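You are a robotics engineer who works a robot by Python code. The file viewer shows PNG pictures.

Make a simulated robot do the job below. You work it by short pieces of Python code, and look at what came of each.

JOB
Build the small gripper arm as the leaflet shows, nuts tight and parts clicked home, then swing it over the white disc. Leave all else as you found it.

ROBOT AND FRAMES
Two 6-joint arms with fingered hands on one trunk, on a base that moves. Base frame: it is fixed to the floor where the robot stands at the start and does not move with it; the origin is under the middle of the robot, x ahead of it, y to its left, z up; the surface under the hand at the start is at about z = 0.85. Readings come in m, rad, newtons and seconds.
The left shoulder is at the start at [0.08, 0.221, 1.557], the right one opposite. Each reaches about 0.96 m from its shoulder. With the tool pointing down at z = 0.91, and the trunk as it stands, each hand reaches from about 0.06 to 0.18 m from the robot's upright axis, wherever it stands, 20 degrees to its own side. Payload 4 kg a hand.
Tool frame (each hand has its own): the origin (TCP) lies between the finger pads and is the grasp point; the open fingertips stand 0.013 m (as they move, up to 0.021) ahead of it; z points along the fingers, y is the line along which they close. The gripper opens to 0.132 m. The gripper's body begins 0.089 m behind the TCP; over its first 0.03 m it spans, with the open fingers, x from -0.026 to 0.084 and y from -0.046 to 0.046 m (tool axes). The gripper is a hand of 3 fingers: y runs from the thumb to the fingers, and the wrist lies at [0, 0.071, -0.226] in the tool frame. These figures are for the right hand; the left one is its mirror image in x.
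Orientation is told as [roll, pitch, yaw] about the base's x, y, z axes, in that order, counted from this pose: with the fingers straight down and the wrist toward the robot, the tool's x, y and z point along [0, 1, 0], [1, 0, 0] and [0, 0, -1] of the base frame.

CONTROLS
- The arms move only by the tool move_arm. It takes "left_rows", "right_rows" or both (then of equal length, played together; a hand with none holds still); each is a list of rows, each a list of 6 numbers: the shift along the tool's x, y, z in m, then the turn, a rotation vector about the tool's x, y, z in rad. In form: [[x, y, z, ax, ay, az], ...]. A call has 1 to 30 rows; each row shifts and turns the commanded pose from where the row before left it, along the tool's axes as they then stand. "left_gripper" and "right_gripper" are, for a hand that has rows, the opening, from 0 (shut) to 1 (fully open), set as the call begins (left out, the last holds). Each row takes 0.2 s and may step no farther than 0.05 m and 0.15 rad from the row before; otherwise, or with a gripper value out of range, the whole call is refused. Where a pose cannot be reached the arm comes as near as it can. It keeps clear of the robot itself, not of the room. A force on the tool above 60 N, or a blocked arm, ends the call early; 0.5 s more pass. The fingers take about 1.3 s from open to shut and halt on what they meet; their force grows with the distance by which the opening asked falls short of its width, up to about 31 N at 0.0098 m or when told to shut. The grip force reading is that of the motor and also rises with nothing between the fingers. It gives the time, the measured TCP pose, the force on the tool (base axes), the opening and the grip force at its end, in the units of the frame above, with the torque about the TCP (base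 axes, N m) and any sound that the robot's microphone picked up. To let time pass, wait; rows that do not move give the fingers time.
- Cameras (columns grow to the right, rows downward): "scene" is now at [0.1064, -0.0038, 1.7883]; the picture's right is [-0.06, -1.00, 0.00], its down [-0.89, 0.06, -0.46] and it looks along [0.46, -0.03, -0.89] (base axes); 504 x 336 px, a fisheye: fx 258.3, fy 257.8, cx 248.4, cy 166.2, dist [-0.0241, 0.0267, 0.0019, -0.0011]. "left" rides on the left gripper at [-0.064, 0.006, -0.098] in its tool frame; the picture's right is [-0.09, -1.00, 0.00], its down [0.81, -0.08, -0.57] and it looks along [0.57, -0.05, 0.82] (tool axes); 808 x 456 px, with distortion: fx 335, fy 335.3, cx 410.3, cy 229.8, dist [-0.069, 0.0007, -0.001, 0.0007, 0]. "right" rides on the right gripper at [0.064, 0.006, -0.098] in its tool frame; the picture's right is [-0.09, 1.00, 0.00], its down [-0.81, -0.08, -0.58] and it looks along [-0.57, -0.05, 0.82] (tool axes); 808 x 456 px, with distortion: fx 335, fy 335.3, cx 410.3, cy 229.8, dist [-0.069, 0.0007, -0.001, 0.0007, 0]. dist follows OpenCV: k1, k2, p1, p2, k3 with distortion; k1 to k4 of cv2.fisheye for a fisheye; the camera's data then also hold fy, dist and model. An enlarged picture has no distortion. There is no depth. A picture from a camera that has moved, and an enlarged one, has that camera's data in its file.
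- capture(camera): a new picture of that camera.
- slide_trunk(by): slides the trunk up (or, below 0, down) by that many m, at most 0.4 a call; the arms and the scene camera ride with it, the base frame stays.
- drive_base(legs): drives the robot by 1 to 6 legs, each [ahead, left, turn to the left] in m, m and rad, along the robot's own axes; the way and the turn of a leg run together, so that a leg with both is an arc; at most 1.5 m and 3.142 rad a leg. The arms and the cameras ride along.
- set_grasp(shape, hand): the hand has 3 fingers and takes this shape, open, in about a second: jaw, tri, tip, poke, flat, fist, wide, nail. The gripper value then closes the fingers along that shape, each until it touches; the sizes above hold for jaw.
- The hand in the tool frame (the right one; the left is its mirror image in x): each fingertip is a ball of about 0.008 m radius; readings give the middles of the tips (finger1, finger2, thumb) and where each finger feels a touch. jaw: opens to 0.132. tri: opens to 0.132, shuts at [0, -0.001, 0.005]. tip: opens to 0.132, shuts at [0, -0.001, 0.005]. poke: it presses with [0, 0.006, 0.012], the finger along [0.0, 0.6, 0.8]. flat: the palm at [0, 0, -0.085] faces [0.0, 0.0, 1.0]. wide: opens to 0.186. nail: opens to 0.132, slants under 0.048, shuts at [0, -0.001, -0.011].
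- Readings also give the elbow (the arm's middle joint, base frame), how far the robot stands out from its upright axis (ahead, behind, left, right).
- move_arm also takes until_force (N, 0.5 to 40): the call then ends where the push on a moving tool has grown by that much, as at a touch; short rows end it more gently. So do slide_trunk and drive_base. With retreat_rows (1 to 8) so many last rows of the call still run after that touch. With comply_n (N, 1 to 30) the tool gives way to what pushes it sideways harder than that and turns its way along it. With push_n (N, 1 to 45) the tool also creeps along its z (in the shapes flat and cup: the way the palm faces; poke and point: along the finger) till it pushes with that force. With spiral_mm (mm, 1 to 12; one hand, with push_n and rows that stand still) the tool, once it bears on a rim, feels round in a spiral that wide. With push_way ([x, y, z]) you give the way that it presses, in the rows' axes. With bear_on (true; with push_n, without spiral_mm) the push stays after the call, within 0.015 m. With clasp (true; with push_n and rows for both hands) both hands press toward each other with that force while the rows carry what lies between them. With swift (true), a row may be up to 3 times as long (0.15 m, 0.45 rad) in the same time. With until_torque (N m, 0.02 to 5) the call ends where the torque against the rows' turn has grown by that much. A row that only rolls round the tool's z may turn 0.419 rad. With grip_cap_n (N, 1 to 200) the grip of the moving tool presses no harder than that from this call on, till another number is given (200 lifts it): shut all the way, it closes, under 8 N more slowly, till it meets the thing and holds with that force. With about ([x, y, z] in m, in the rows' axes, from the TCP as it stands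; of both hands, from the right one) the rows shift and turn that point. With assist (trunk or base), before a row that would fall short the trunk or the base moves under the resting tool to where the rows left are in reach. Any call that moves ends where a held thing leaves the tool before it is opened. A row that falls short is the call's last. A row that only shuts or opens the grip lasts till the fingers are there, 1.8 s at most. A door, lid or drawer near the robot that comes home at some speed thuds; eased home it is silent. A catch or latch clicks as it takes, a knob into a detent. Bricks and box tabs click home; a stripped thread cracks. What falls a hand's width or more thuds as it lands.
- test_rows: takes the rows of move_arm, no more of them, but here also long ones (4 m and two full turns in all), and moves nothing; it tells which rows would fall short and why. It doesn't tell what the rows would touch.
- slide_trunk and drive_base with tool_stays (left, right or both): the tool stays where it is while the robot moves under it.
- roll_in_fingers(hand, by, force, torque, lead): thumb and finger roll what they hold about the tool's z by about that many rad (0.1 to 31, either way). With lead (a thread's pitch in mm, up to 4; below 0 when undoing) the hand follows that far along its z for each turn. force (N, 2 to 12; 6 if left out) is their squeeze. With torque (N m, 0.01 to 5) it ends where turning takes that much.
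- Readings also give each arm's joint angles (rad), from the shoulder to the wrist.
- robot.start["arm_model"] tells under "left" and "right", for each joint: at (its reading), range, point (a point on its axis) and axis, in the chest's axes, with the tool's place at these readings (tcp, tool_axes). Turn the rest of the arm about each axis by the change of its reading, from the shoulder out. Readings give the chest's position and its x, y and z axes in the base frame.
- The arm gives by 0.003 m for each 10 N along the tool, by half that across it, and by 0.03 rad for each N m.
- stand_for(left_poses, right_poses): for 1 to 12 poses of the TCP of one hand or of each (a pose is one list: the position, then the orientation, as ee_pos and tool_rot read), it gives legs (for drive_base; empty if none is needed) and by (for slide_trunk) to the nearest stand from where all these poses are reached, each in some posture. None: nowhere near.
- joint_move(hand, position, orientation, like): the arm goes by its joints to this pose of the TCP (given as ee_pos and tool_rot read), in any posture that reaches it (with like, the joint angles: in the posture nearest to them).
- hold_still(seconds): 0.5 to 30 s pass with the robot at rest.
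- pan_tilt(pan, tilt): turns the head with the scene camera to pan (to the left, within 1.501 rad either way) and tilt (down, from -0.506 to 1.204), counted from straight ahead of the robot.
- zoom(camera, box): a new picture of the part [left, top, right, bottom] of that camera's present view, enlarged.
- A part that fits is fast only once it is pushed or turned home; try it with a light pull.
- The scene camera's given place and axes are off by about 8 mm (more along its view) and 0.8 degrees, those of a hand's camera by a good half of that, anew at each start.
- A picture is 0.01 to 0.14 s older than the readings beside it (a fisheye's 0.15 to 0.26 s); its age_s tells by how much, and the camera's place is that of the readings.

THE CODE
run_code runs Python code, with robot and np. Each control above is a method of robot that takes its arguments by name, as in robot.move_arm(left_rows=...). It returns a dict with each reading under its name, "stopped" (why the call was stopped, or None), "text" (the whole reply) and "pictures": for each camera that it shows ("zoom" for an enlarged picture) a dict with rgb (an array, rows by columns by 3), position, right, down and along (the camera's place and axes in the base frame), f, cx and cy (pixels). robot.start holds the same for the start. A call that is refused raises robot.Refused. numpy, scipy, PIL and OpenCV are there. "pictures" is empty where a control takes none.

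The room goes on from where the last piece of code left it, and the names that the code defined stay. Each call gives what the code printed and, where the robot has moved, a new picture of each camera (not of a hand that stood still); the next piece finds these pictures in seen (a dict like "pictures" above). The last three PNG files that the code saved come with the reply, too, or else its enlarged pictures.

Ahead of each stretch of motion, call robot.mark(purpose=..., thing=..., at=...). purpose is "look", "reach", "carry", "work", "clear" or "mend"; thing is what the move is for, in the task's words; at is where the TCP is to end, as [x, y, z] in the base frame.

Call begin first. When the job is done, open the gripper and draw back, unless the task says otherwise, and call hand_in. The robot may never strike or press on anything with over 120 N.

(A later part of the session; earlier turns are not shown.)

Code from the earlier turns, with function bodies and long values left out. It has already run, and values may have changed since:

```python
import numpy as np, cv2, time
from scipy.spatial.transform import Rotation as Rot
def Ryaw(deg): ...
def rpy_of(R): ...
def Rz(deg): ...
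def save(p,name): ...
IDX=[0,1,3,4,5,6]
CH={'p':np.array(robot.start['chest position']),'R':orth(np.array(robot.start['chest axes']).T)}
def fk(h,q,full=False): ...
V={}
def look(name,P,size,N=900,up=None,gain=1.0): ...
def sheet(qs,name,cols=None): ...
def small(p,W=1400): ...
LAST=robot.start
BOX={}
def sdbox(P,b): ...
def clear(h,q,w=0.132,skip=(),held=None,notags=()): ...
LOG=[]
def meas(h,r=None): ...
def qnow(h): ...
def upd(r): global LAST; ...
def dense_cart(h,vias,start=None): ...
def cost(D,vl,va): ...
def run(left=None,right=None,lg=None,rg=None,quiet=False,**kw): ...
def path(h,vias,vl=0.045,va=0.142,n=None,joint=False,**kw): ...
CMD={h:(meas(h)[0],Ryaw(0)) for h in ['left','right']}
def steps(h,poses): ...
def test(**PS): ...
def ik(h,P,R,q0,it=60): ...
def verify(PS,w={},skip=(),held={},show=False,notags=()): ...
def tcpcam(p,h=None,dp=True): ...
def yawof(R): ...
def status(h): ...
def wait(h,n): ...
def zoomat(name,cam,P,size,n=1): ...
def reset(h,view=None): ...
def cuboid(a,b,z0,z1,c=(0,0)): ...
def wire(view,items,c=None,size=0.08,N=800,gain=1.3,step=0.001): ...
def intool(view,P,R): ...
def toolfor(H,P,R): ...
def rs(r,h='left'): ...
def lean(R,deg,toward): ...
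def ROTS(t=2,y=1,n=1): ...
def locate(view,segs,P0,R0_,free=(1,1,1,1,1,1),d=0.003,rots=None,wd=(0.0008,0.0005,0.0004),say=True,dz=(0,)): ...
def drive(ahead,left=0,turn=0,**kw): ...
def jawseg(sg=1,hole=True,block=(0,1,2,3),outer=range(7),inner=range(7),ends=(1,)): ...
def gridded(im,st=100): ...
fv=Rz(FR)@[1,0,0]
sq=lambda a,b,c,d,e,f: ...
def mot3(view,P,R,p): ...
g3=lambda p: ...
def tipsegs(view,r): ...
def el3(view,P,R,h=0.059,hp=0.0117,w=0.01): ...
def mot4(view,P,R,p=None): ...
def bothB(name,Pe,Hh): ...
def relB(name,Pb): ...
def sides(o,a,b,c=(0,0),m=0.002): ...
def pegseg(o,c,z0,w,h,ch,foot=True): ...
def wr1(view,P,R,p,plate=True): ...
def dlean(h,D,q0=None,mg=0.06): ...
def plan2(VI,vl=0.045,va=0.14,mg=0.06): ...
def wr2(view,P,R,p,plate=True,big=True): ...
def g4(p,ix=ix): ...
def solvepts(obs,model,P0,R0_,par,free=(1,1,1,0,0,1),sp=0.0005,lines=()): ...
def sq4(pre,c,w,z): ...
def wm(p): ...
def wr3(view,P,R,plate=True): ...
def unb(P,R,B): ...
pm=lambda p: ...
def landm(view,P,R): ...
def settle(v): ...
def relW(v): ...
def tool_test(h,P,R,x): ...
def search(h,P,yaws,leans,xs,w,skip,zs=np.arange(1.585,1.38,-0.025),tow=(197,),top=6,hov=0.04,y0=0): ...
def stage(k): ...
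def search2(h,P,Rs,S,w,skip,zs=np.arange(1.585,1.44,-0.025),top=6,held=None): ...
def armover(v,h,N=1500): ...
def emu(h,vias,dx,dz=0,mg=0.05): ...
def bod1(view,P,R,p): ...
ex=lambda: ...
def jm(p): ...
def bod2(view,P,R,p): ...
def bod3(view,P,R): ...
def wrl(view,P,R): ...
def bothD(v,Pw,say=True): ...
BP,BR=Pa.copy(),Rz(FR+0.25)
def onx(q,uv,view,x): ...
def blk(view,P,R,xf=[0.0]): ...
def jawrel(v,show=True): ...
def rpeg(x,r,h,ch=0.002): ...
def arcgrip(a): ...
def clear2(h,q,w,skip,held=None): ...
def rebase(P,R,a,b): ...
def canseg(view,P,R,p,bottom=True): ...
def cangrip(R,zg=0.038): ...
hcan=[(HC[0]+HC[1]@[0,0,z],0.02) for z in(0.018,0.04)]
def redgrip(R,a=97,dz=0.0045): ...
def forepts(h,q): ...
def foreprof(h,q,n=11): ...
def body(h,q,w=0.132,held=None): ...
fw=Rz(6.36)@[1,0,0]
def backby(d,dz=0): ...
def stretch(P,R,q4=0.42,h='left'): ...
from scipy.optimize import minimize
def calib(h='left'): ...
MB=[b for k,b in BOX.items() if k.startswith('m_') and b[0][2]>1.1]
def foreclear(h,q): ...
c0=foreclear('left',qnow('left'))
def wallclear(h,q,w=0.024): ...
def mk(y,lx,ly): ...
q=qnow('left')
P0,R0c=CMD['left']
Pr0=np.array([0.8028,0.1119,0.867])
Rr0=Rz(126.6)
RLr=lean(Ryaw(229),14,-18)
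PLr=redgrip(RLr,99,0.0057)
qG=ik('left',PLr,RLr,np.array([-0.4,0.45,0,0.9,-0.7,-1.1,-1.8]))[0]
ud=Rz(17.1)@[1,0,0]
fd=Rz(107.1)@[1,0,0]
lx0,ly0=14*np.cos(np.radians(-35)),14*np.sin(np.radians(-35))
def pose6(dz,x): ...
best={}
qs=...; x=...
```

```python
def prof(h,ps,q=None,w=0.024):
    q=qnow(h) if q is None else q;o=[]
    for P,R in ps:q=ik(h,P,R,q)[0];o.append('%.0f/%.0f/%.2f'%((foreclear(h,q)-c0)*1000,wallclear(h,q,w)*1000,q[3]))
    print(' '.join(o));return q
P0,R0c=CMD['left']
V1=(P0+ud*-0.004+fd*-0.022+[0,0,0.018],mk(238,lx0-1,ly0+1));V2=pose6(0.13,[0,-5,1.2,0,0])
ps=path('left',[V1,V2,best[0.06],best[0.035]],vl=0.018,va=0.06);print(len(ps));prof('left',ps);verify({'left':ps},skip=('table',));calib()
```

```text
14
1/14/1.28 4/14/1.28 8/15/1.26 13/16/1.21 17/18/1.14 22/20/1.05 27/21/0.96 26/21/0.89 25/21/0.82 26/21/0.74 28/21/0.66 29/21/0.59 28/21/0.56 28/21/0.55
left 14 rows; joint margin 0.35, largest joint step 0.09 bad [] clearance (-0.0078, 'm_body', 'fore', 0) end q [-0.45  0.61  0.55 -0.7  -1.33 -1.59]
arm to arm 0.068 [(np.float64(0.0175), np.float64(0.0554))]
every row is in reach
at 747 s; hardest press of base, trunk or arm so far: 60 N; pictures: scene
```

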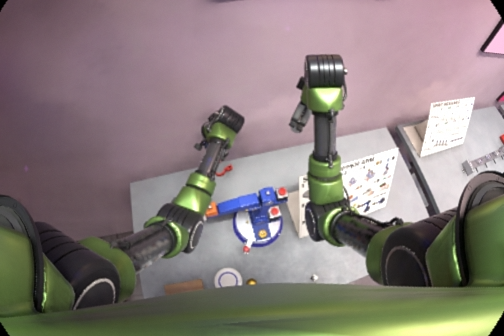

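```python
robot.mark(purpose='mend',thing='lift the left forearm off the model, on the way to the red jaw',at=[float(x) for x in V2[0]])
ps=path('left',[V1,V2],vl=0.016,va=0.055);prof('left',ps)
r=run(left=ps);print([l for l in r['text'].split('\n') if 'lean' in l or 'heard' in l or 'hardest' in l])
def truth(h='left'):
    upd(LAST);CH['p']=CH['p']+(meas(h)[0]-fk(h,qnow(h))[0]);q=qnow(h);print('forearm clear mm %.0f'%((foreclear(h,q)-c0)*1000),'wall %.0f'%(wallclear(h,q)*1000),'q4',q[3],'elbow',LAST[h+'_elbow'],'chest',LAST['chest position'])
truth()
zoomat('r36','right',BP+[0,0,0.02],0.16,n=2);settle('r36');save(small(V['r36']),'a.png')
```

```text
1/14/1.28 3/14/1.28 7/14/1.27 12/16/1.23 15/17/1.17 18/19/1.10 22/20/1.03 26/21/0.98 27/21/0.97
t=749.4 stopped: None {'right_touch': [[0.0095, 0.0196, 0.0036], [-0.0094, 0.0191, 0.0044], [0.001, -0.0173, 0.0039]], "left joints allow a turn about the tool's z of": [1.222, -0.698], 'hardest press of base, trunk or arm so far': '60 N', 'stops so far': 1}
  left [0.789  0.0892 0.9979] [ -13.69   -2.64 -118.49] err mm [-0.8 -1.   2.2] F [-0.5, 0.0, 0.0] M [-0.01, -0.01, 0.01] w 0.0237 grip 0.0 q [-0.5   0.54  0.96 -0.68 -1.63 -1.76] chest z 1.5856
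['hardest press of base, trunk or arm so far: 60 N']
forearm clear mm 29 wall 22 q4 0.963 elbow [0.4936, 0.1424, 1.2829] chest [0.233, -0.0019, 1.5856]
at 749 s; hardest press of base, trunk or arm so far: 60 N; pictures: scene, left, a.png
```

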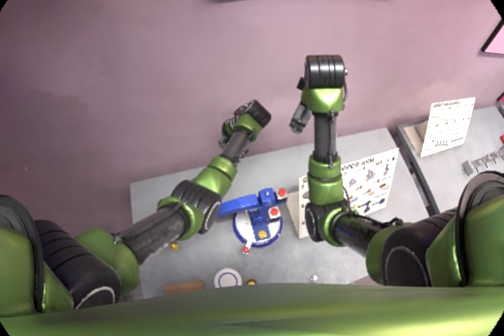

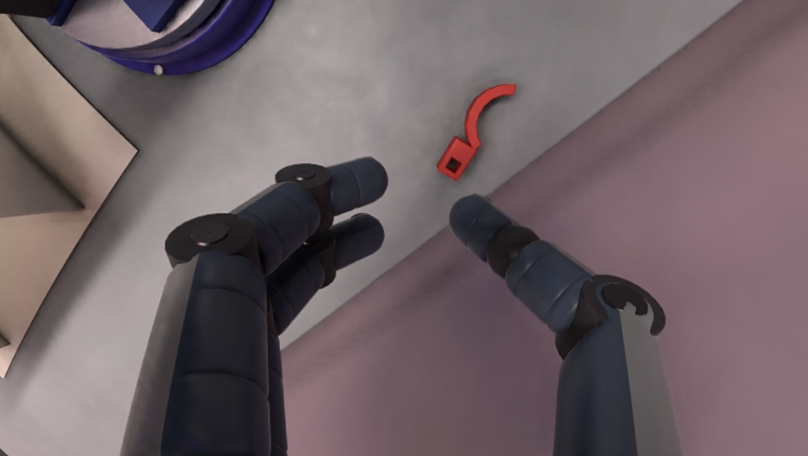

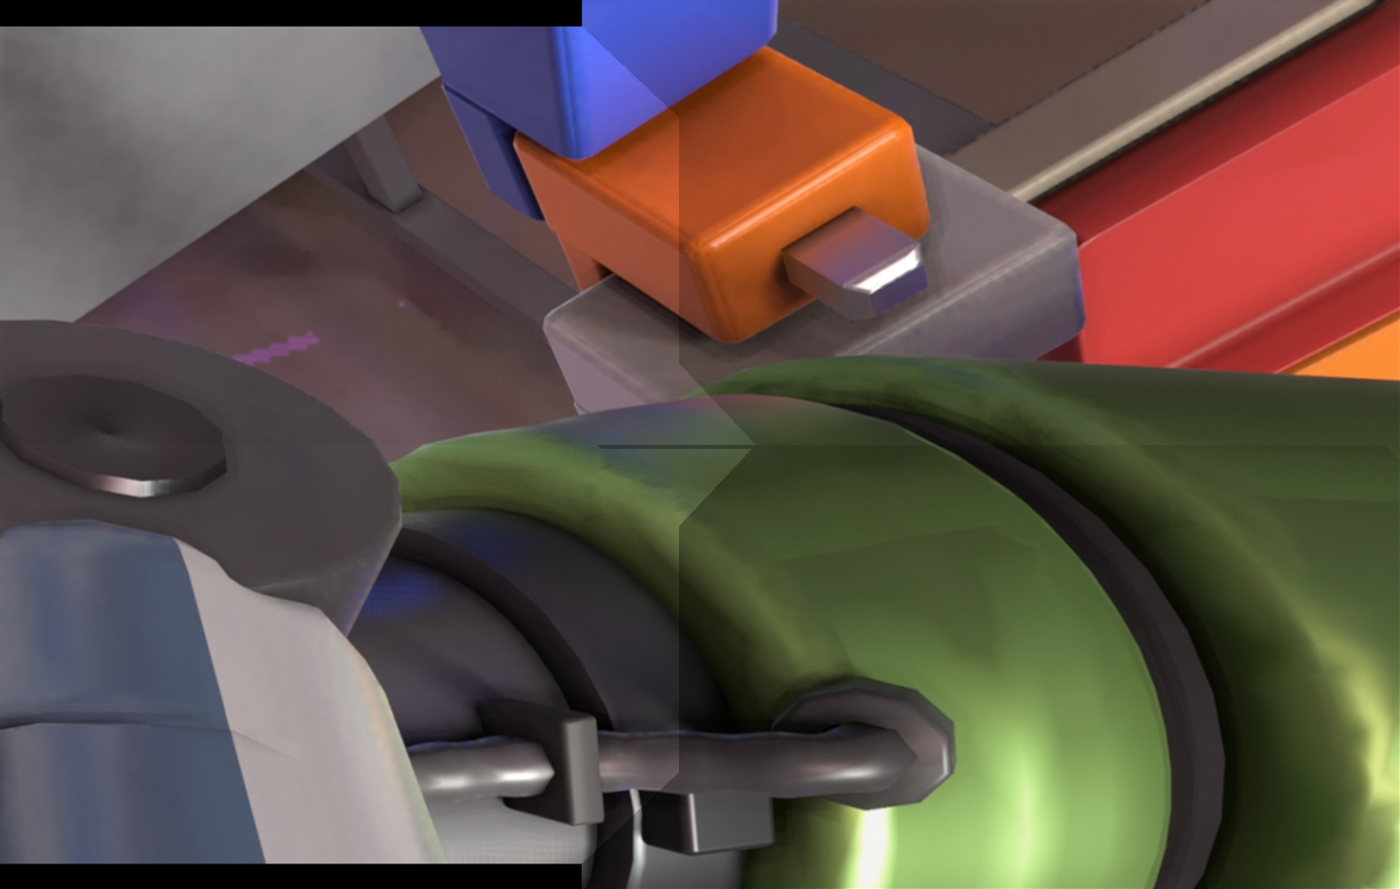

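```python
robot.mark(purpose='reach',thing='red jaw',at=[float(x) for x in PLr])
ps=path('left',[best[0.06],best[0.035]],vl=0.02,va=0.06);qq=prof('left',ps);prof('left',[best[0.017],best[0.008],(PLr,RLr)],qq)
r=run(left=ps+[ps[-1]]);print([l for l in r['text'].split('\n') if 'lean' in l or 'heard' in l]);truth()
zoomat('l65','left',Pr0+Rr0@[0.03,0,0],0.085,n=2);settle('l65')
Pj,Rj=locate('l65',jawseg(-1),Pr0,Rr0,free=(1,1,1,0,0,1),d=0.003,rots=ROTS(0,1))
save(wire('l65',[(jawseg(-1),Pj,Rj)],size=0.12,N=900)['rgb'],'a.png');status('left')
```

```text
29/21/0.93 29/21/0.89 29/21/0.81 30/21/0.73 32/21/0.64 34/21/0.56 34/21/0.52 34/21/0.51
35/21/0.42 31/21/0.41 22/21/0.44
t=751.4 stopped: None {'right_touch': [[0.0092, 0.0191, 0.0047], [-0.0093, 0.0194, 0.004], [0.0006, -0.0164, 0.0044]], "left joints allow a turn about the tool's z of": [1.047, 0.0], 'hardest press of base, trunk or arm so far': '60 N', 'stops so far': 1}
  left [0.7799 0.1215 0.9014] [ -13.69   -2.64 -118.49] err mm [-0.4 -0.4  0.7] F [-0.7, 0.3, 1.4] M [0.01, 0.06, -0.02] w 0.0237 grip 0.2 q [-0.45  0.61  0.53 -0.7  -1.33 -1.57] chest z 1.5856
[]
forearm clear mm 31 wall 22 q4 0.531 elbow [0.5165, 0.1449, 1.2996] chest [0.233, -0.0018, 1.5856]
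fit [0.802  0.1122 0.8653] rpy [  0.     0.   126.13] par [] rms mm 0.09
left cam tcp [0.779  0.1221 0.9023] [ -13.69   -2.77 -118.39] | read [0.7799 0.1215 0.9014] [ -13.69   -2.64 -118.49] | cmd [0.7803 0.1219 0.9007] [ -13.71   -2.6  -118.72] | cam-cmd [-1.3  0.2  1.6] read-cmd [-0.4 -0.4  0.7]
at 751 s; hardest press of base, trunk or arm so far: 60 N; pictures: scene, left, a.png
```

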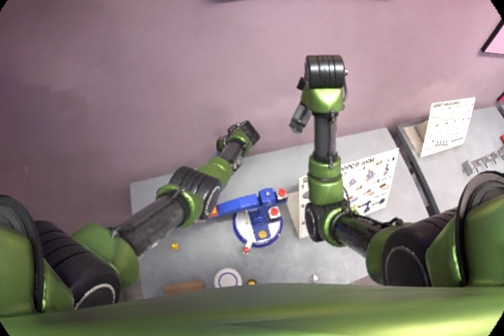

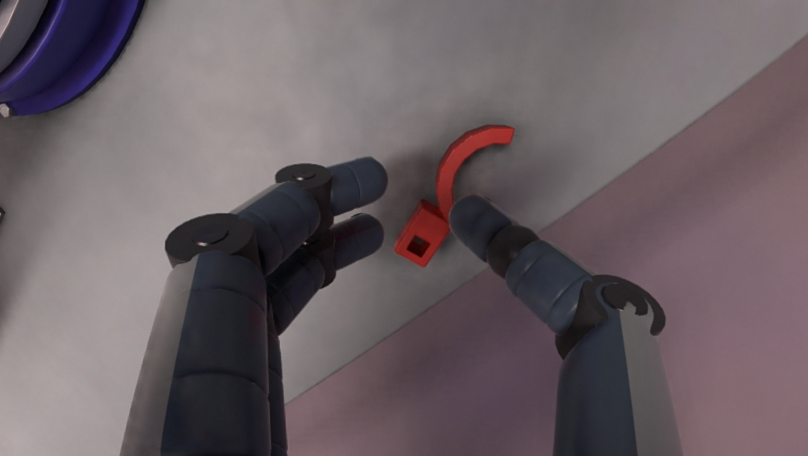

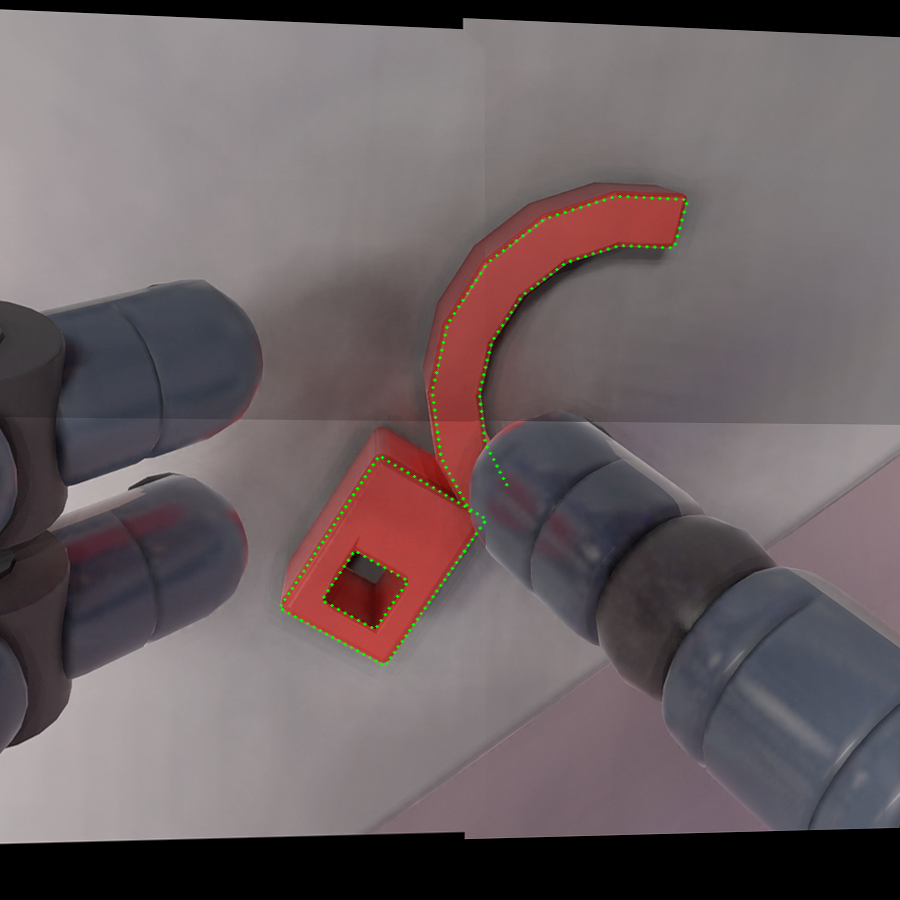

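```python
Pr0=np.array([0.8025,0.1120,0.867]);Rr0=Rz(126.3)
PLr=redgrip(RLr,99,0.0055);dC=CMD['left'][0]-tcpcam('l65')[0];print(dC,PLr)
vs=[pose6(0.018,[0,-0.25,0.8,0,0]),pose6(0.008,[0,-0.05,0.35,0,0]),(PLr,RLr)];vs=[(P+dC,R) for P,R in vs]
ps=path('left',vs,vl=0.007,va=0.04);prof('left',ps);test(left=ps)
r=run(left=ps+[ps[-1]],until_force=2.5);print([l for l in r['text'].split('\n') if 'lean' in l or 'heard' in l]);truth()
zoomat('l66','left',Pr0+Rr0@[0.03,0,0],0.075,n=1);settle('l66')
def jawarc(sg=-1):return jawseg(sg,outer=range(3,7),inner=range(3,7))
Pj,Rj=locate('l66',jawarc(),Pr0,Rr0,free=(1,1,1,0,0,1),d=0.002,rots=ROTS(0,1))
Pt,Rt=tcpcam('l66');print('tips in the jaw frame',[(Rj.T@(Pt+Rt@t-Pj)*1000).round(1) for t in np.array(r['left_fingertips'])])
save(wire('l66',[(jawarc(),Pj,Rj)],size=0.11,N=900)['rgb'],'a.png')
```

```text
[ 0.0008  0.0001 -0.0011] [0.7749 0.1382 0.8659]
33/21/0.51 32/21/0.51 30/21/0.50 28/21/0.50 27/20/0.48 26/20/0.47 24/20/0.46 24/20/0.43 24/20/0.42 24/20/0.41
every row is in reach
t=754.0 stopped: None {'left_touch': [None, None, [0.0048, -0.0224, 0.0141]], 'right_touch': [[0.009, 0.0187, 0.0035], [-0.0094, 0.0192, 0.004], [0.0009, -0.0175, 0.0035]], "left joints allow a turn about the tool's z of": [0.873, 0.0], 'hardest press of base, trunk or arm so far': '60 N', 'stops so far': 1}
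  left [0.7753 0.1381 0.8664] [ -12.89   -5.27 -129.95] err mm [-0.5 -0.3  1.6] F [0.2, 1.1, 1.9] M [0.03, 0.0, 0.0] w 0.0237 grip 0.1 q [-0.42  0.6   0.44 -0.73 -1.1  -1.69] chest z 1.5857
[]
forearm clear mm 20 wall 22 q4 0.443 elbow [0.516, 0.1544, 1.2995] chest [0.2325, -0.0016, 1.5857]
fit [0.8009 0.1126 0.8649] rpy [  0.     0.   125.81] par [] rms mm 0.10
tips in the jaw frame [array([43.9, 27.3,  1.1]), array([21.2, 22.3, -3.9]), array([ 42.1, -12.8,  -4. ])]
at 754 s; hardest press of base, trunk or arm so far: 60 N; pictures: scene, left, a.png
```

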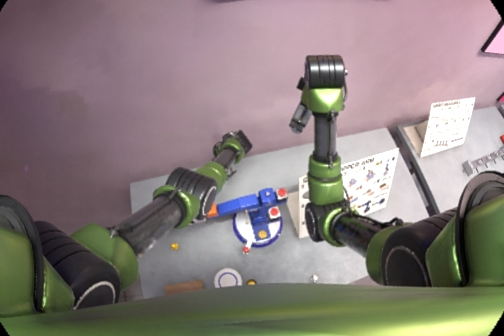

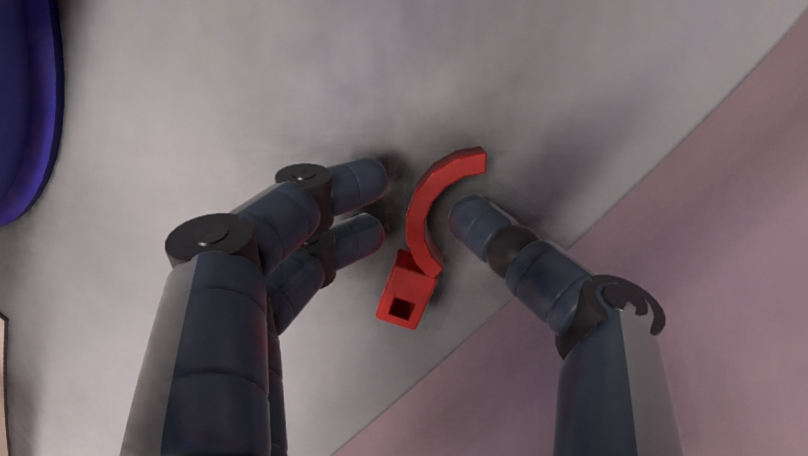

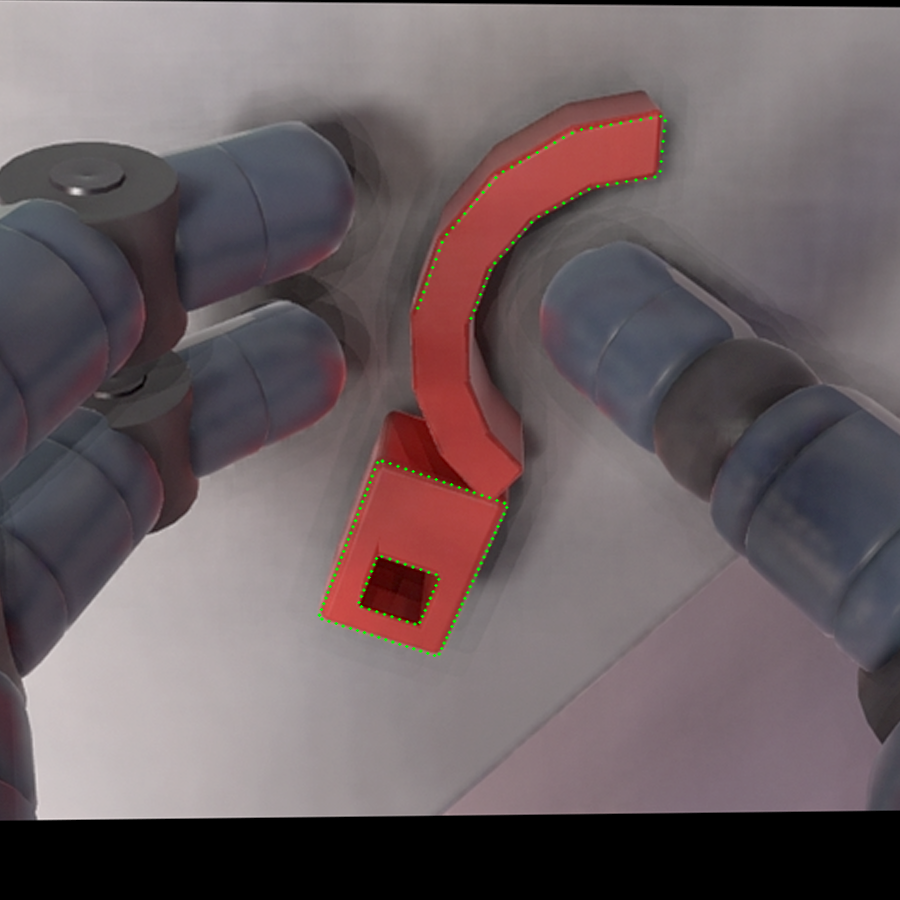

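```python
r=run(left=wait('left',1),lg=0.0,grip_cap_n=16);rs(r,'left');print(r['left_fingertips'],r.get('left_touch'));truth()
zoomat('l67','left',Pr0+Rr0@[0.03,0,0],0.075,n=1);settle('l67')
Pj2,Rj2=locate('l67',jawarc(),Pj,Rj,d=0.002,rots=ROTS(2,3))
Pt,Rt=tcpcam('l67');print('tips in the jaw frame',[(Rj2.T@(Pt+Rt@t-Pj2)*1000).round(1) for t in np.array(r['left_fingertips'])])
save(wire('l67',[(jawarc(),Pj2,Rj2)],size=0.11,N=900)['rgb'],'a.png')
```

```text
t=756.4 stopped: None {'left_mean force': [-0.06, 0.07, 0.89], 'left_touch': [[-0.0098, 0.0043, 0.0038], [0.0097, 0.0031, 0.0038], [-0.0002, -0.0021, 0.0033]], 'right_mean force': [0.08, -0.08, -0.35], 'right_touch': [[0.0087, 0.0192, 0.0047], [-0.008, 0.0188, 0.0039], [0.0008, -0.0168, 0.0045]], "left joints allow a turn about the tool's z of": [0.873, 0.0], 'hardest press of base, trunk or arm so far': '60 N', 'stops so far': 1}
  left [0.7748 0.1383 0.8661] [ -12.89   -5.39 -129.95] err mm [-1.  -0.1  1.3] F [0.2, -0.4, -0.6] M [-0.02, -0.01, 0.02] w 0.0045 grip 15.3 q [-0.42  0.6   0.46 -0.73 -1.1  -1.69] chest z 1.5856
t 756.4 z [0.7748, 0.1383, 0.8661] F [0.2, -0.4, -0.6] mean [-0.06, 0.07, 0.89] M [-0.02, -0.01, 0.02] heard None 
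[[-0.0122, 0.0089, 0.0053], [0.0118, 0.0095, 0.0033], [-0.0005, -0.0077, 0.0029]] [[-0.0098, 0.0043, 0.0038], [0.0097, 0.0031, 0.0038], [-0.0002, -0.0021, 0.0033]]
forearm clear mm 17 wall 22 q4 0.459 elbow [0.5131, 0.1542, 1.2934] chest [0.2331, -0.0017, 1.5856]
fit [0.8021 0.1146 0.8667] rpy [ -0.1   -2.89 130.61] par [] rms mm 0.06
tips in the jaw frame [array([47.8, 16.5, -4.1]), array([24. , 13.6, -6.2]), array([38.6, -1.7, -5.5])]
at 756 s; hardest press of base, trunk or arm so far: 60 N; pictures: scene, left, a.png
```

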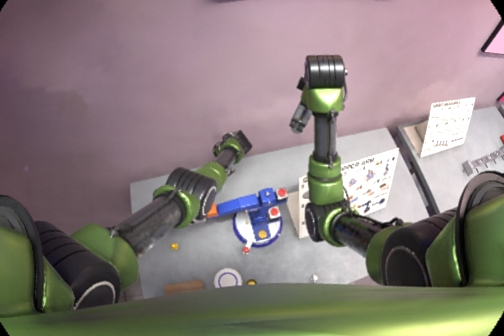

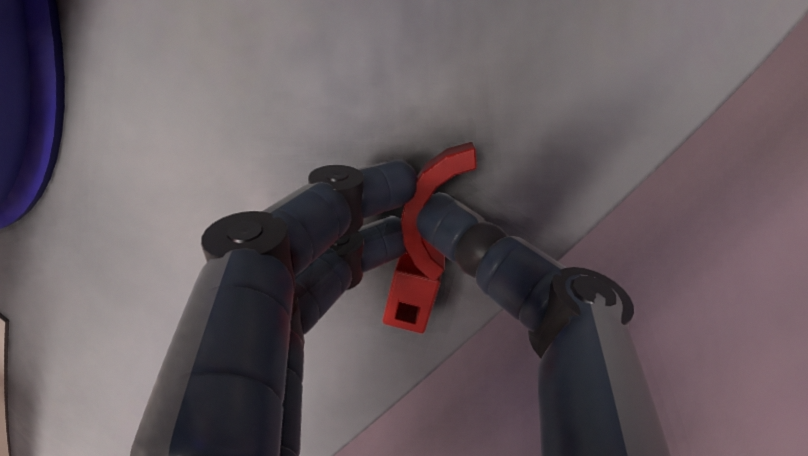

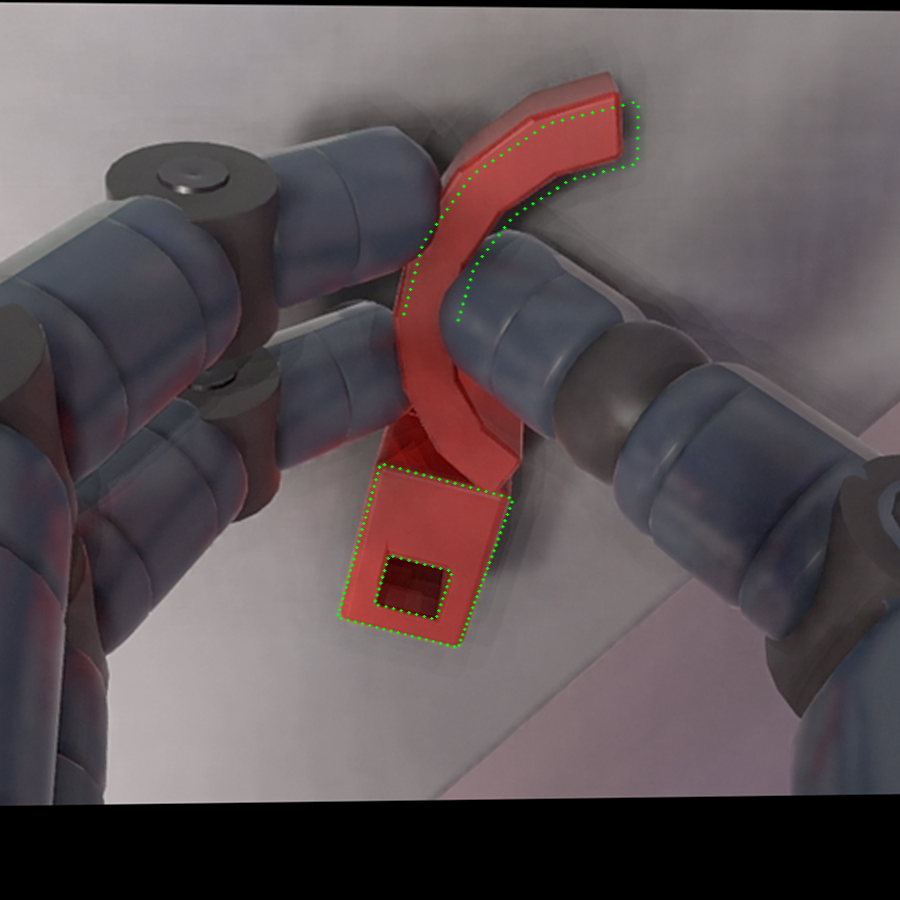

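```python
BOX.pop('red',None);truth()
vs=[pose6(0.008,[0,-0.05,0.35,0,0]),pose6(0.018,[0,-0.3,0.85,0,0]),best[0.035],best[0.06],pose6(0.13,[0,-5,1.2,0,0]),pose6(0.22,[-0.3,-3,1.0,0,0]),pose6(0.34,[-1.5,0,0.0,0,0])]
D=dlean('left',dense_cart('left',vs));
# slow at first, then faster
c=cost(D,0.036,0.12);s_=np.r_[0.08,0.22,0.45,0.8,1.3,1.9];s_=np.r_[s_,np.linspace(2.65,c[-1]-0.9,int((c[-1]-3.55)/0.9)+2),c[-1]-0.35,c[-1]-0.08,c[-1]]
def at_cost(D,c,u):
    i=min(max(np.searchsorted(c,u),1),len(c)-1);t=(u-c[i-1])/(c[i]-c[i-1]);a,b=D[i-1],D[i];return (a[0]+(b[0]-a[0])*t,Rot.from_rotvec(Rot.from_matrix(b[1]@a[1].T).as_rotvec()*t).as_matrix()@a[1])
ps=[at_cost(D,c,u) for u in s_];qe=prof('left',ps,w=0.005);print(steps('left',ps),qe[IDX].round(2),ps[-1][0])
verify({'left':ps},skip=('table',),held={'right':hcan});truth();Cp=CH['p'].copy()
for d in np.linspace(0,0.14,6):
    CH['p']=Cp-fw*d;print(round(d,3),'%.3f'%(foreclear('left',qe)-c0),clear('left',qe,0.005,('table',)),'%.3f'%(foreclear('right',qnow('right'))-c0),clear('right',qnow('right'),0.03,('table',),hcan))
upd(LAST)
```

```text
forearm clear mm 17 wall 22 q4 0.459 elbow [0.5131, 0.1542, 1.2934] chest [0.2331, -0.0017, 1.5856]
23/21/0.42 21/21/0.45 21/21/0.47 23/21/0.48 27/21/0.49 33/21/0.51 33/21/0.60 29/21/0.75 29/21/0.87 29/21/0.99 29/22/1.12 30/23/1.24 33/24/1.34 38/27/1.43 38/29/1.52 36/35/1.63 34/43/1.72 33/47/1.76 33/48/1.77
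(np.float64(0.0289), np.float64(0.06)) [-0.46  0.43  1.77 -0.75 -1.95 -2.37] [0.7606 0.1338 1.2059]
left 19 rows; joint margin 0.06, largest joint step 0.14 bad [] clearance (0.0122, 'm_body', 'fore', 2) end q [-0.46  0.43  1.77 -0.75 -1.95 -2.37]
arm to arm 0.0627 [(np.float64(0.0289), np.float64(0.06))]
every row is in reach
forearm clear mm 17 wall 22 q4 0.459 elbow [0.5131, 0.1542, 1.2934] chest [0.2331, -0.0017, 1.5856]
0.0 0.033 (0.017, 'm_body', 'elbow') 0.091 (0.0786, 'm_motB', 'elbow')
0.028 0.044 (0.0289, 'm_body', 'elbow') 0.104 (0.0947, 'm_motB', 'elbow')
0.056 0.056 (0.0436, 'm_body', 'elbow') 0.119 (0.1098, 'm_motB', 'held')
0.084 0.067 (0.0583, 'm_body', 'fore') 0.137 (0.0912, 'm_motB', 'held')
0.112 0.083 (0.0748, 'm_body', 'fore') 0.157 (0.0773, 'm_motB', 'held')
0.14 0.102 (0.0615, 'm_wr', 'tip') 0.178 (0.0703, 'm_motB', 'held')
at 756 s; hardest press of base, trunk or arm so far: 60 N; pictures: scene
```

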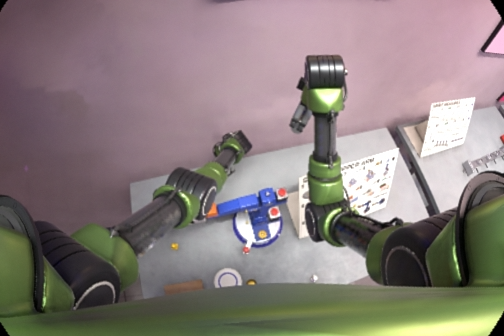

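```python
robot.mark(purpose='carry',thing='red jaw',at=[0.474,0.221,1.165])
r=run(left=ps);print([l for l in r['text'].split('\n') if 'lean' in l or 'heard' in l]);truth()
if not r['stopped'] and not any('lean' in l for l in r['text'].split('\n')):
    r=drive(-0.14);reset('left');reset('right');status('left');status('right')
    zoomat('l68','left',CMD['left'][0]+[0.01,-0.01,0],0.085,n=2);settle('l68');save(small(V['l68']),'a.png')
```

```text
t=761.2 stopped: None {'left_touch': [[-0.0082, 0.0044, 0.0033], [0.0103, 0.0026, 0.0033], [-0.0001, -0.0023, 0.004]], 'right_touch': [[0.0089, 0.0194, 0.0041], [-0.0086, 0.0177, 0.0047], [0.0007, -0.0168, 0.0044]], "left joints allow a turn about the tool's z of": [0.873, 0.0], 'hardest press of base, trunk or arm so far': '60 N', 'stops so far': 1}
  left [0.7592 0.1343 1.2076] [  -9.05   -1.32 -130.46] err mm [-1.4  0.5  1.7] F [0.6, -1.3, -0.2] M [0.04, 0.06, -0.02] w 0.0044 grip 15.9 q [-0.46  0.42  1.79 -0.74 -1.96 -2.37] chest z 1.5856
[]
forearm clear mm 32 wall 49 q4 1.791 elbow [0.4588, 0.1625, 1.2576] chest [0.2327, -0.0017, 1.5856]
base [ 0.2256 -0.0055  0.111 ] -> [ 0.0914 -0.014   0.104 ] stands out [0.606, 0.29, 0.316, 0.301] None
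t=763.4 stopped: None {'left_touch': [[-0.0091, 0.003, 0.0037], [0.0101, 0.0031, 0.0035], [0.0001, -0.0019, 0.0039]], 'right_touch': [[0.0093, 0.0193, 0.0047], [-0.0091, 0.0183, 0.0043], [0.0009, -0.0164, 0.0038]], 'hardest press of base, trunk or arm so far': '60 N', 'stops so far': 1}
  left [0.6217 0.119  1.2073] [  -8.94   -1.09 -130.46] err mm [-5.7 -2.6  1.4] F [1.1, 0.0, -0.2] M [0.0, -0.01, -0.03] w 0.0036 grip 15.3 q [-0.46  0.42  1.79 -0.75 -1.95 -2.37] chest z 1.5859
  right [ 0.6317 -0.1279  1.2607] [ -7.28  -8.14 155.9 ] err mm [-3.  -2.1  1.8] F [0.4, 0.0, -0.4] M [-0.04, 0.01, 0.01] w 0.0315 grip 30.9 q [-0.12  0.34  2.15 -0.26 -1.96 -2.61] chest z 1.5859
left cam tcp [0.6206 0.1195 1.2072] [  -8.83   -1.18 -130.51] | read [0.6217 0.119  1.2073] [  -8.94   -1.09 -130.46] | cmd [0.6206 0.1195 1.2072] [  -8.89   -1.13 -130.48] | cam-cmd [0. 0. 0.] read-cmd [ 1.1 -0.5  0.1]
right cam tcp [ 0.6306 -0.1266  1.2593] [ -7.27  -8.06 155.83] | read [ 0.6317 -0.1279  1.2607] [ -7.28  -8.14 155.9 ] | cmd [ 0.6306 -0.1266  1.2593] [ -7.27  -8.1  155.86] | cam-cmd [0. 0. 0.] read-cmd [ 1.1 -1.3  1.4]
at 763 s; hardest press of base, trunk or arm so far: 60 N; pictures: scene, right, left, a.png
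```

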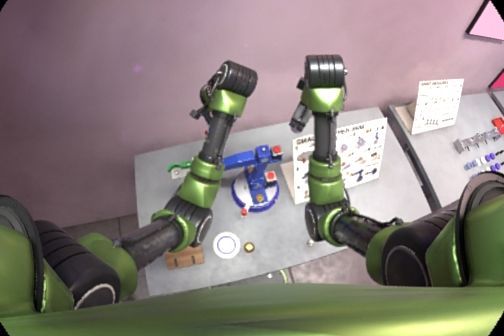

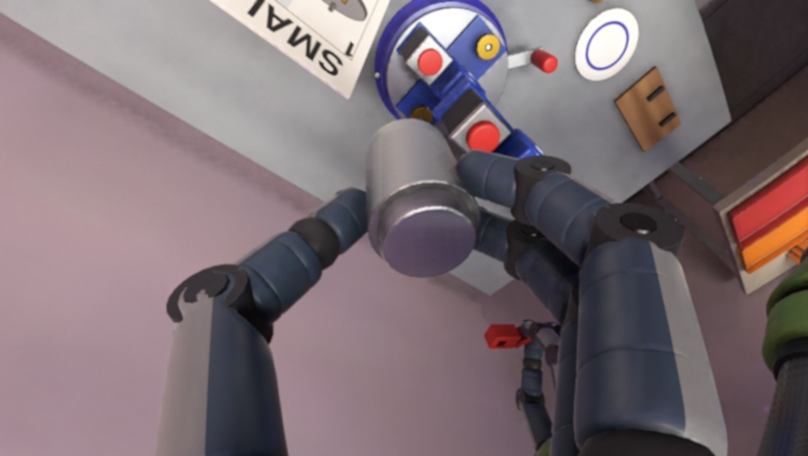

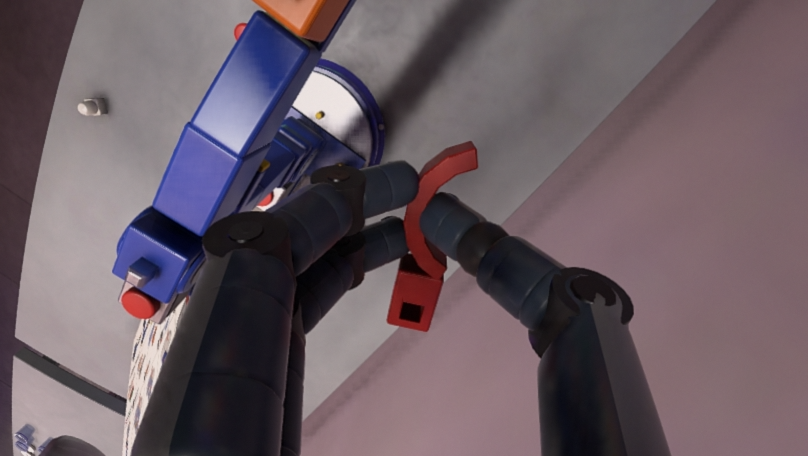

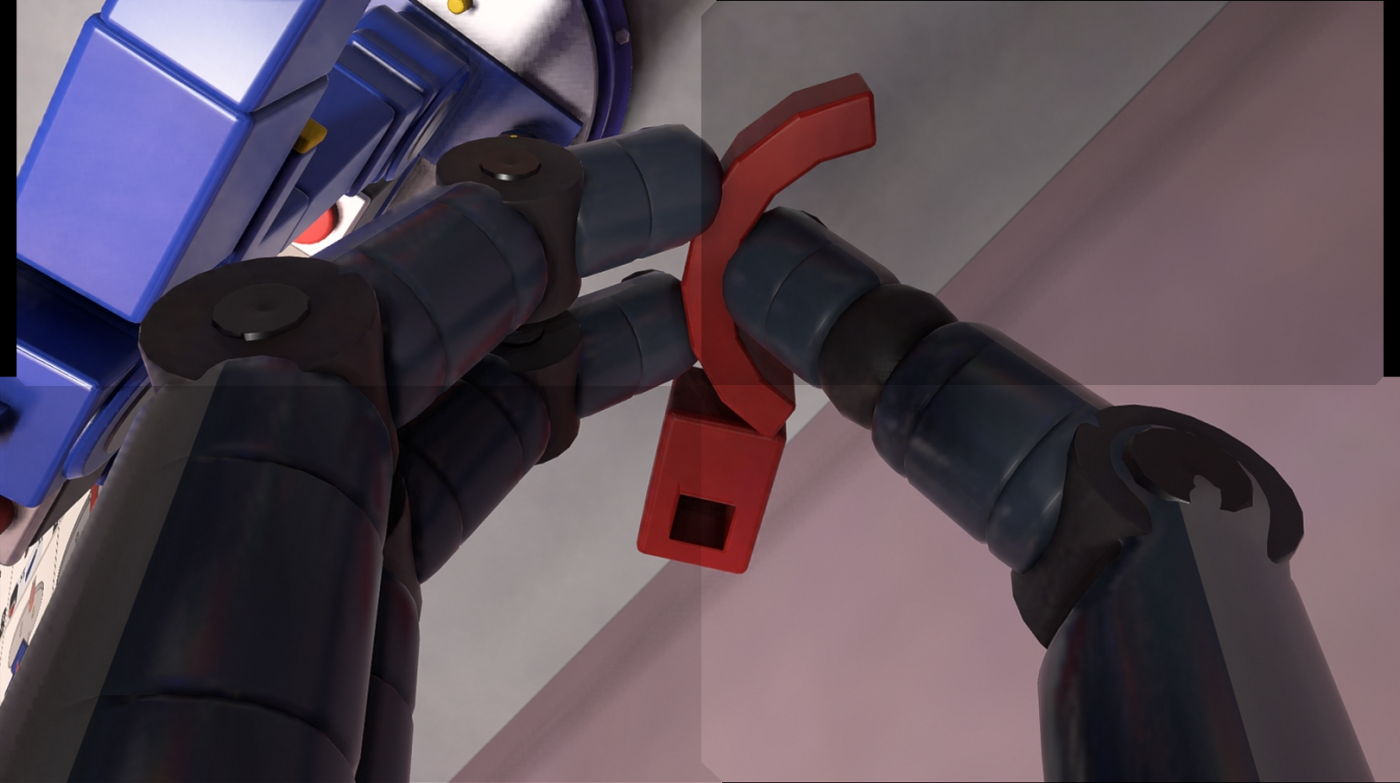

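```python
Hr=intool('l67',Pj2,Rj2);Pt,Rt=tcpcam('l68');Ph,Rh=Pt+Rt@Hr[0],Rt@Hr[1]
zoomat('l68b','left',Ph+Rh@[0.025,0,0],0.06,n=1);settle('l68b')
zoomat('r37','right',Ph+Rh@[0.02,0,-0.005],0.08,n=1);settle('r37')
q1=look('l68',Ph+Rh@[0.028,0,-0.003],0.075,1100,gain=1.9);q2=look('r37',Ph+Rh@[0.01,0,-0.005],0.07,800,gain=1.9)
save(gridded(q1['rgb']),'a.png');save(gridded(q2['rgb']),'b.png')
```

```text
at 763 s; hardest press of base, trunk or arm so far: 60 N; pictures: a.png, b.png
```

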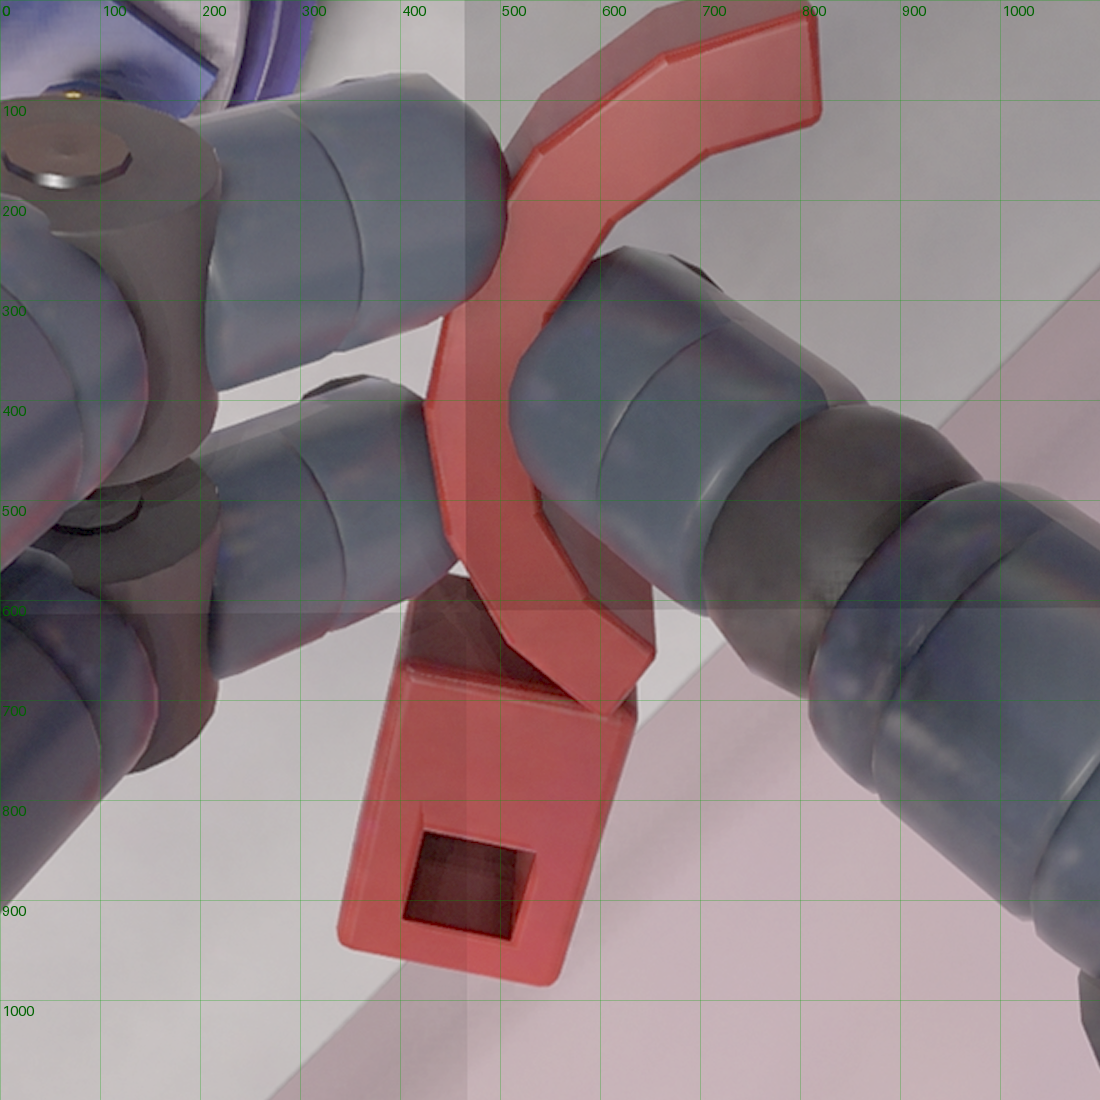

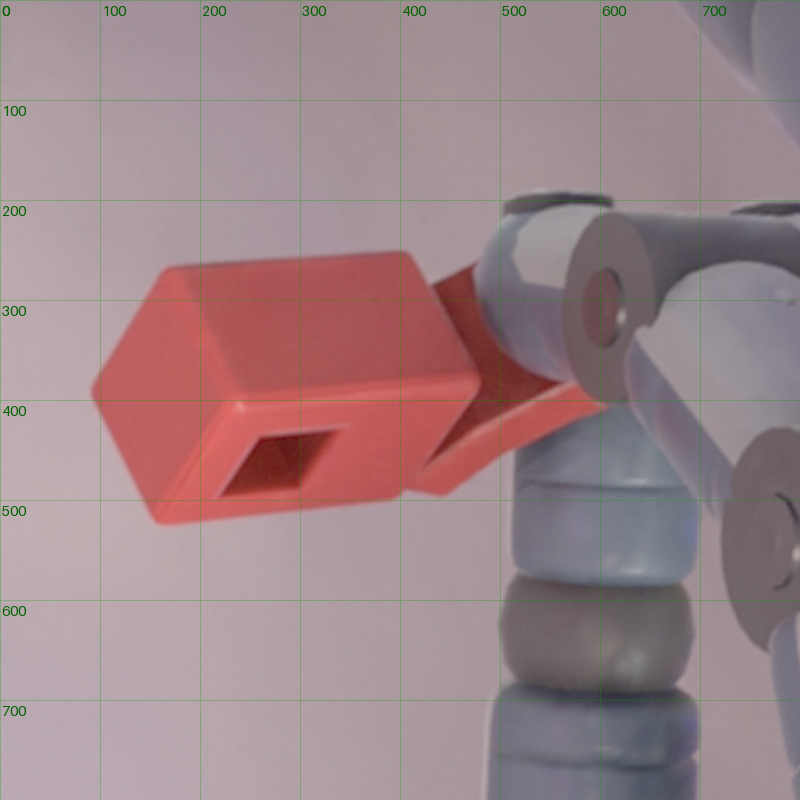

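```python
def jawm(p):
    M={}
    for t in range(20,161,20):
        for n,rr in(('o',0.0265),('i',0.0203)):M[n+str(t)]=(0.042+rr*np.cos(np.radians(t)),-0.0155+rr*np.sin(np.radians(t)),-0.0002)
    M.update(sq4('h',(0,0),0.0086,0));return M
o1=[(q1,n,np.array(u,float)) for n,u in dict(o20=(812,8),i20=(821,121),o40=(665,57),i40=(708,152),o60=(537,149),i60=(612,222),o100=(427,408),o120=(449,535),o140=(510,643),i120=(537,512),i140=(587,597),i160=(656,655),hFL=(423,829),hFR=(536,853),hBR=(511,941),hBL=(402,918)).items()]
Pa_,Ra_,_,_=solvepts(o1,jawm,Ph,Rh,[0.0],free=(1,1,1,1,1,1),sp=1e-6)
o2=[(q2,n,np.array(u,float)) for n,u in dict(hBL=(261,436),hFL=(345,428),hBR=(218,498),hFR=(299,490)).items()]
Pb_,Rb_,_,dv=solvepts(o1+o2,jawm,Pa_,Ra_,[0.0],free=(1,1,1,1,1,1),sp=0.001)
blkj=cuboid(0.026,0.0172,-0.0159,0,(0.0045,0))
sheet([wire('r37',[(blkj+jawseg(-1),Pa_+dv['r37']-dv['l68'],Ra_)],size=0.07,N=800,gain=1.9),wire('l68',[(blkj+jawseg(-1),Pa_,Ra_)],size=0.09,N=800,gain=1.9)],'a.png')
for P_,R_ in((Pa_,Ra_),(Pb_+dv['l68'],Rb_)):
    H_=intool('l68',P_,R_);Pt_,Rt_=toolfor(H_,BP+BR@[0,0.016,0.016],BR);print(H_[0],Pt_,np.degrees(rpy_of(Rt_)).round(1),[(H_[1].T@(t-H_[0])*1000).round(1) for t in np.array(LAST['left_fingertips'])])
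```

```text
pose [0.6501 0.0962 1.2093] [ -3.51   0.19 133.21] par [-0.] sd [ 0.17  0.13  0.24 11.77 10.42  2.01  5.  ] views {'l68': array([-0., -0., -0.])} res px 7.2
pose [0.6518 0.0957 1.2091] [ -3.49   0.41 133.17] par [-0.] sd [ 1.81  1.06  0.8  10.09  9.49  1.84  5.  ] views {'l68': array([-1.58,  0.43,  0.14]), 'r37': array([ 1.58, -0.43, -0.14])} res px 6.5
[ 0.0362 -0.0013 -0.0078] [0.4759 0.2189 1.159 ] [  -9.4   -4.6 -156.3] [array([47.9, 14.8, -2.7]), array([24.9, 12.8, -6.5]), array([37.9, -3.3, -5.2])]
[ 0.0363 -0.0013 -0.0077] [0.4758 0.219  1.1592] [  -9.6   -4.6 -156.3] [array([48. , 14.8, -2.4]), array([25. , 12.8, -6.3]), array([38. , -3.3, -5. ])]
at 763 s; hardest press of base, trunk or arm so far: 60 N; pictures: a.png
```

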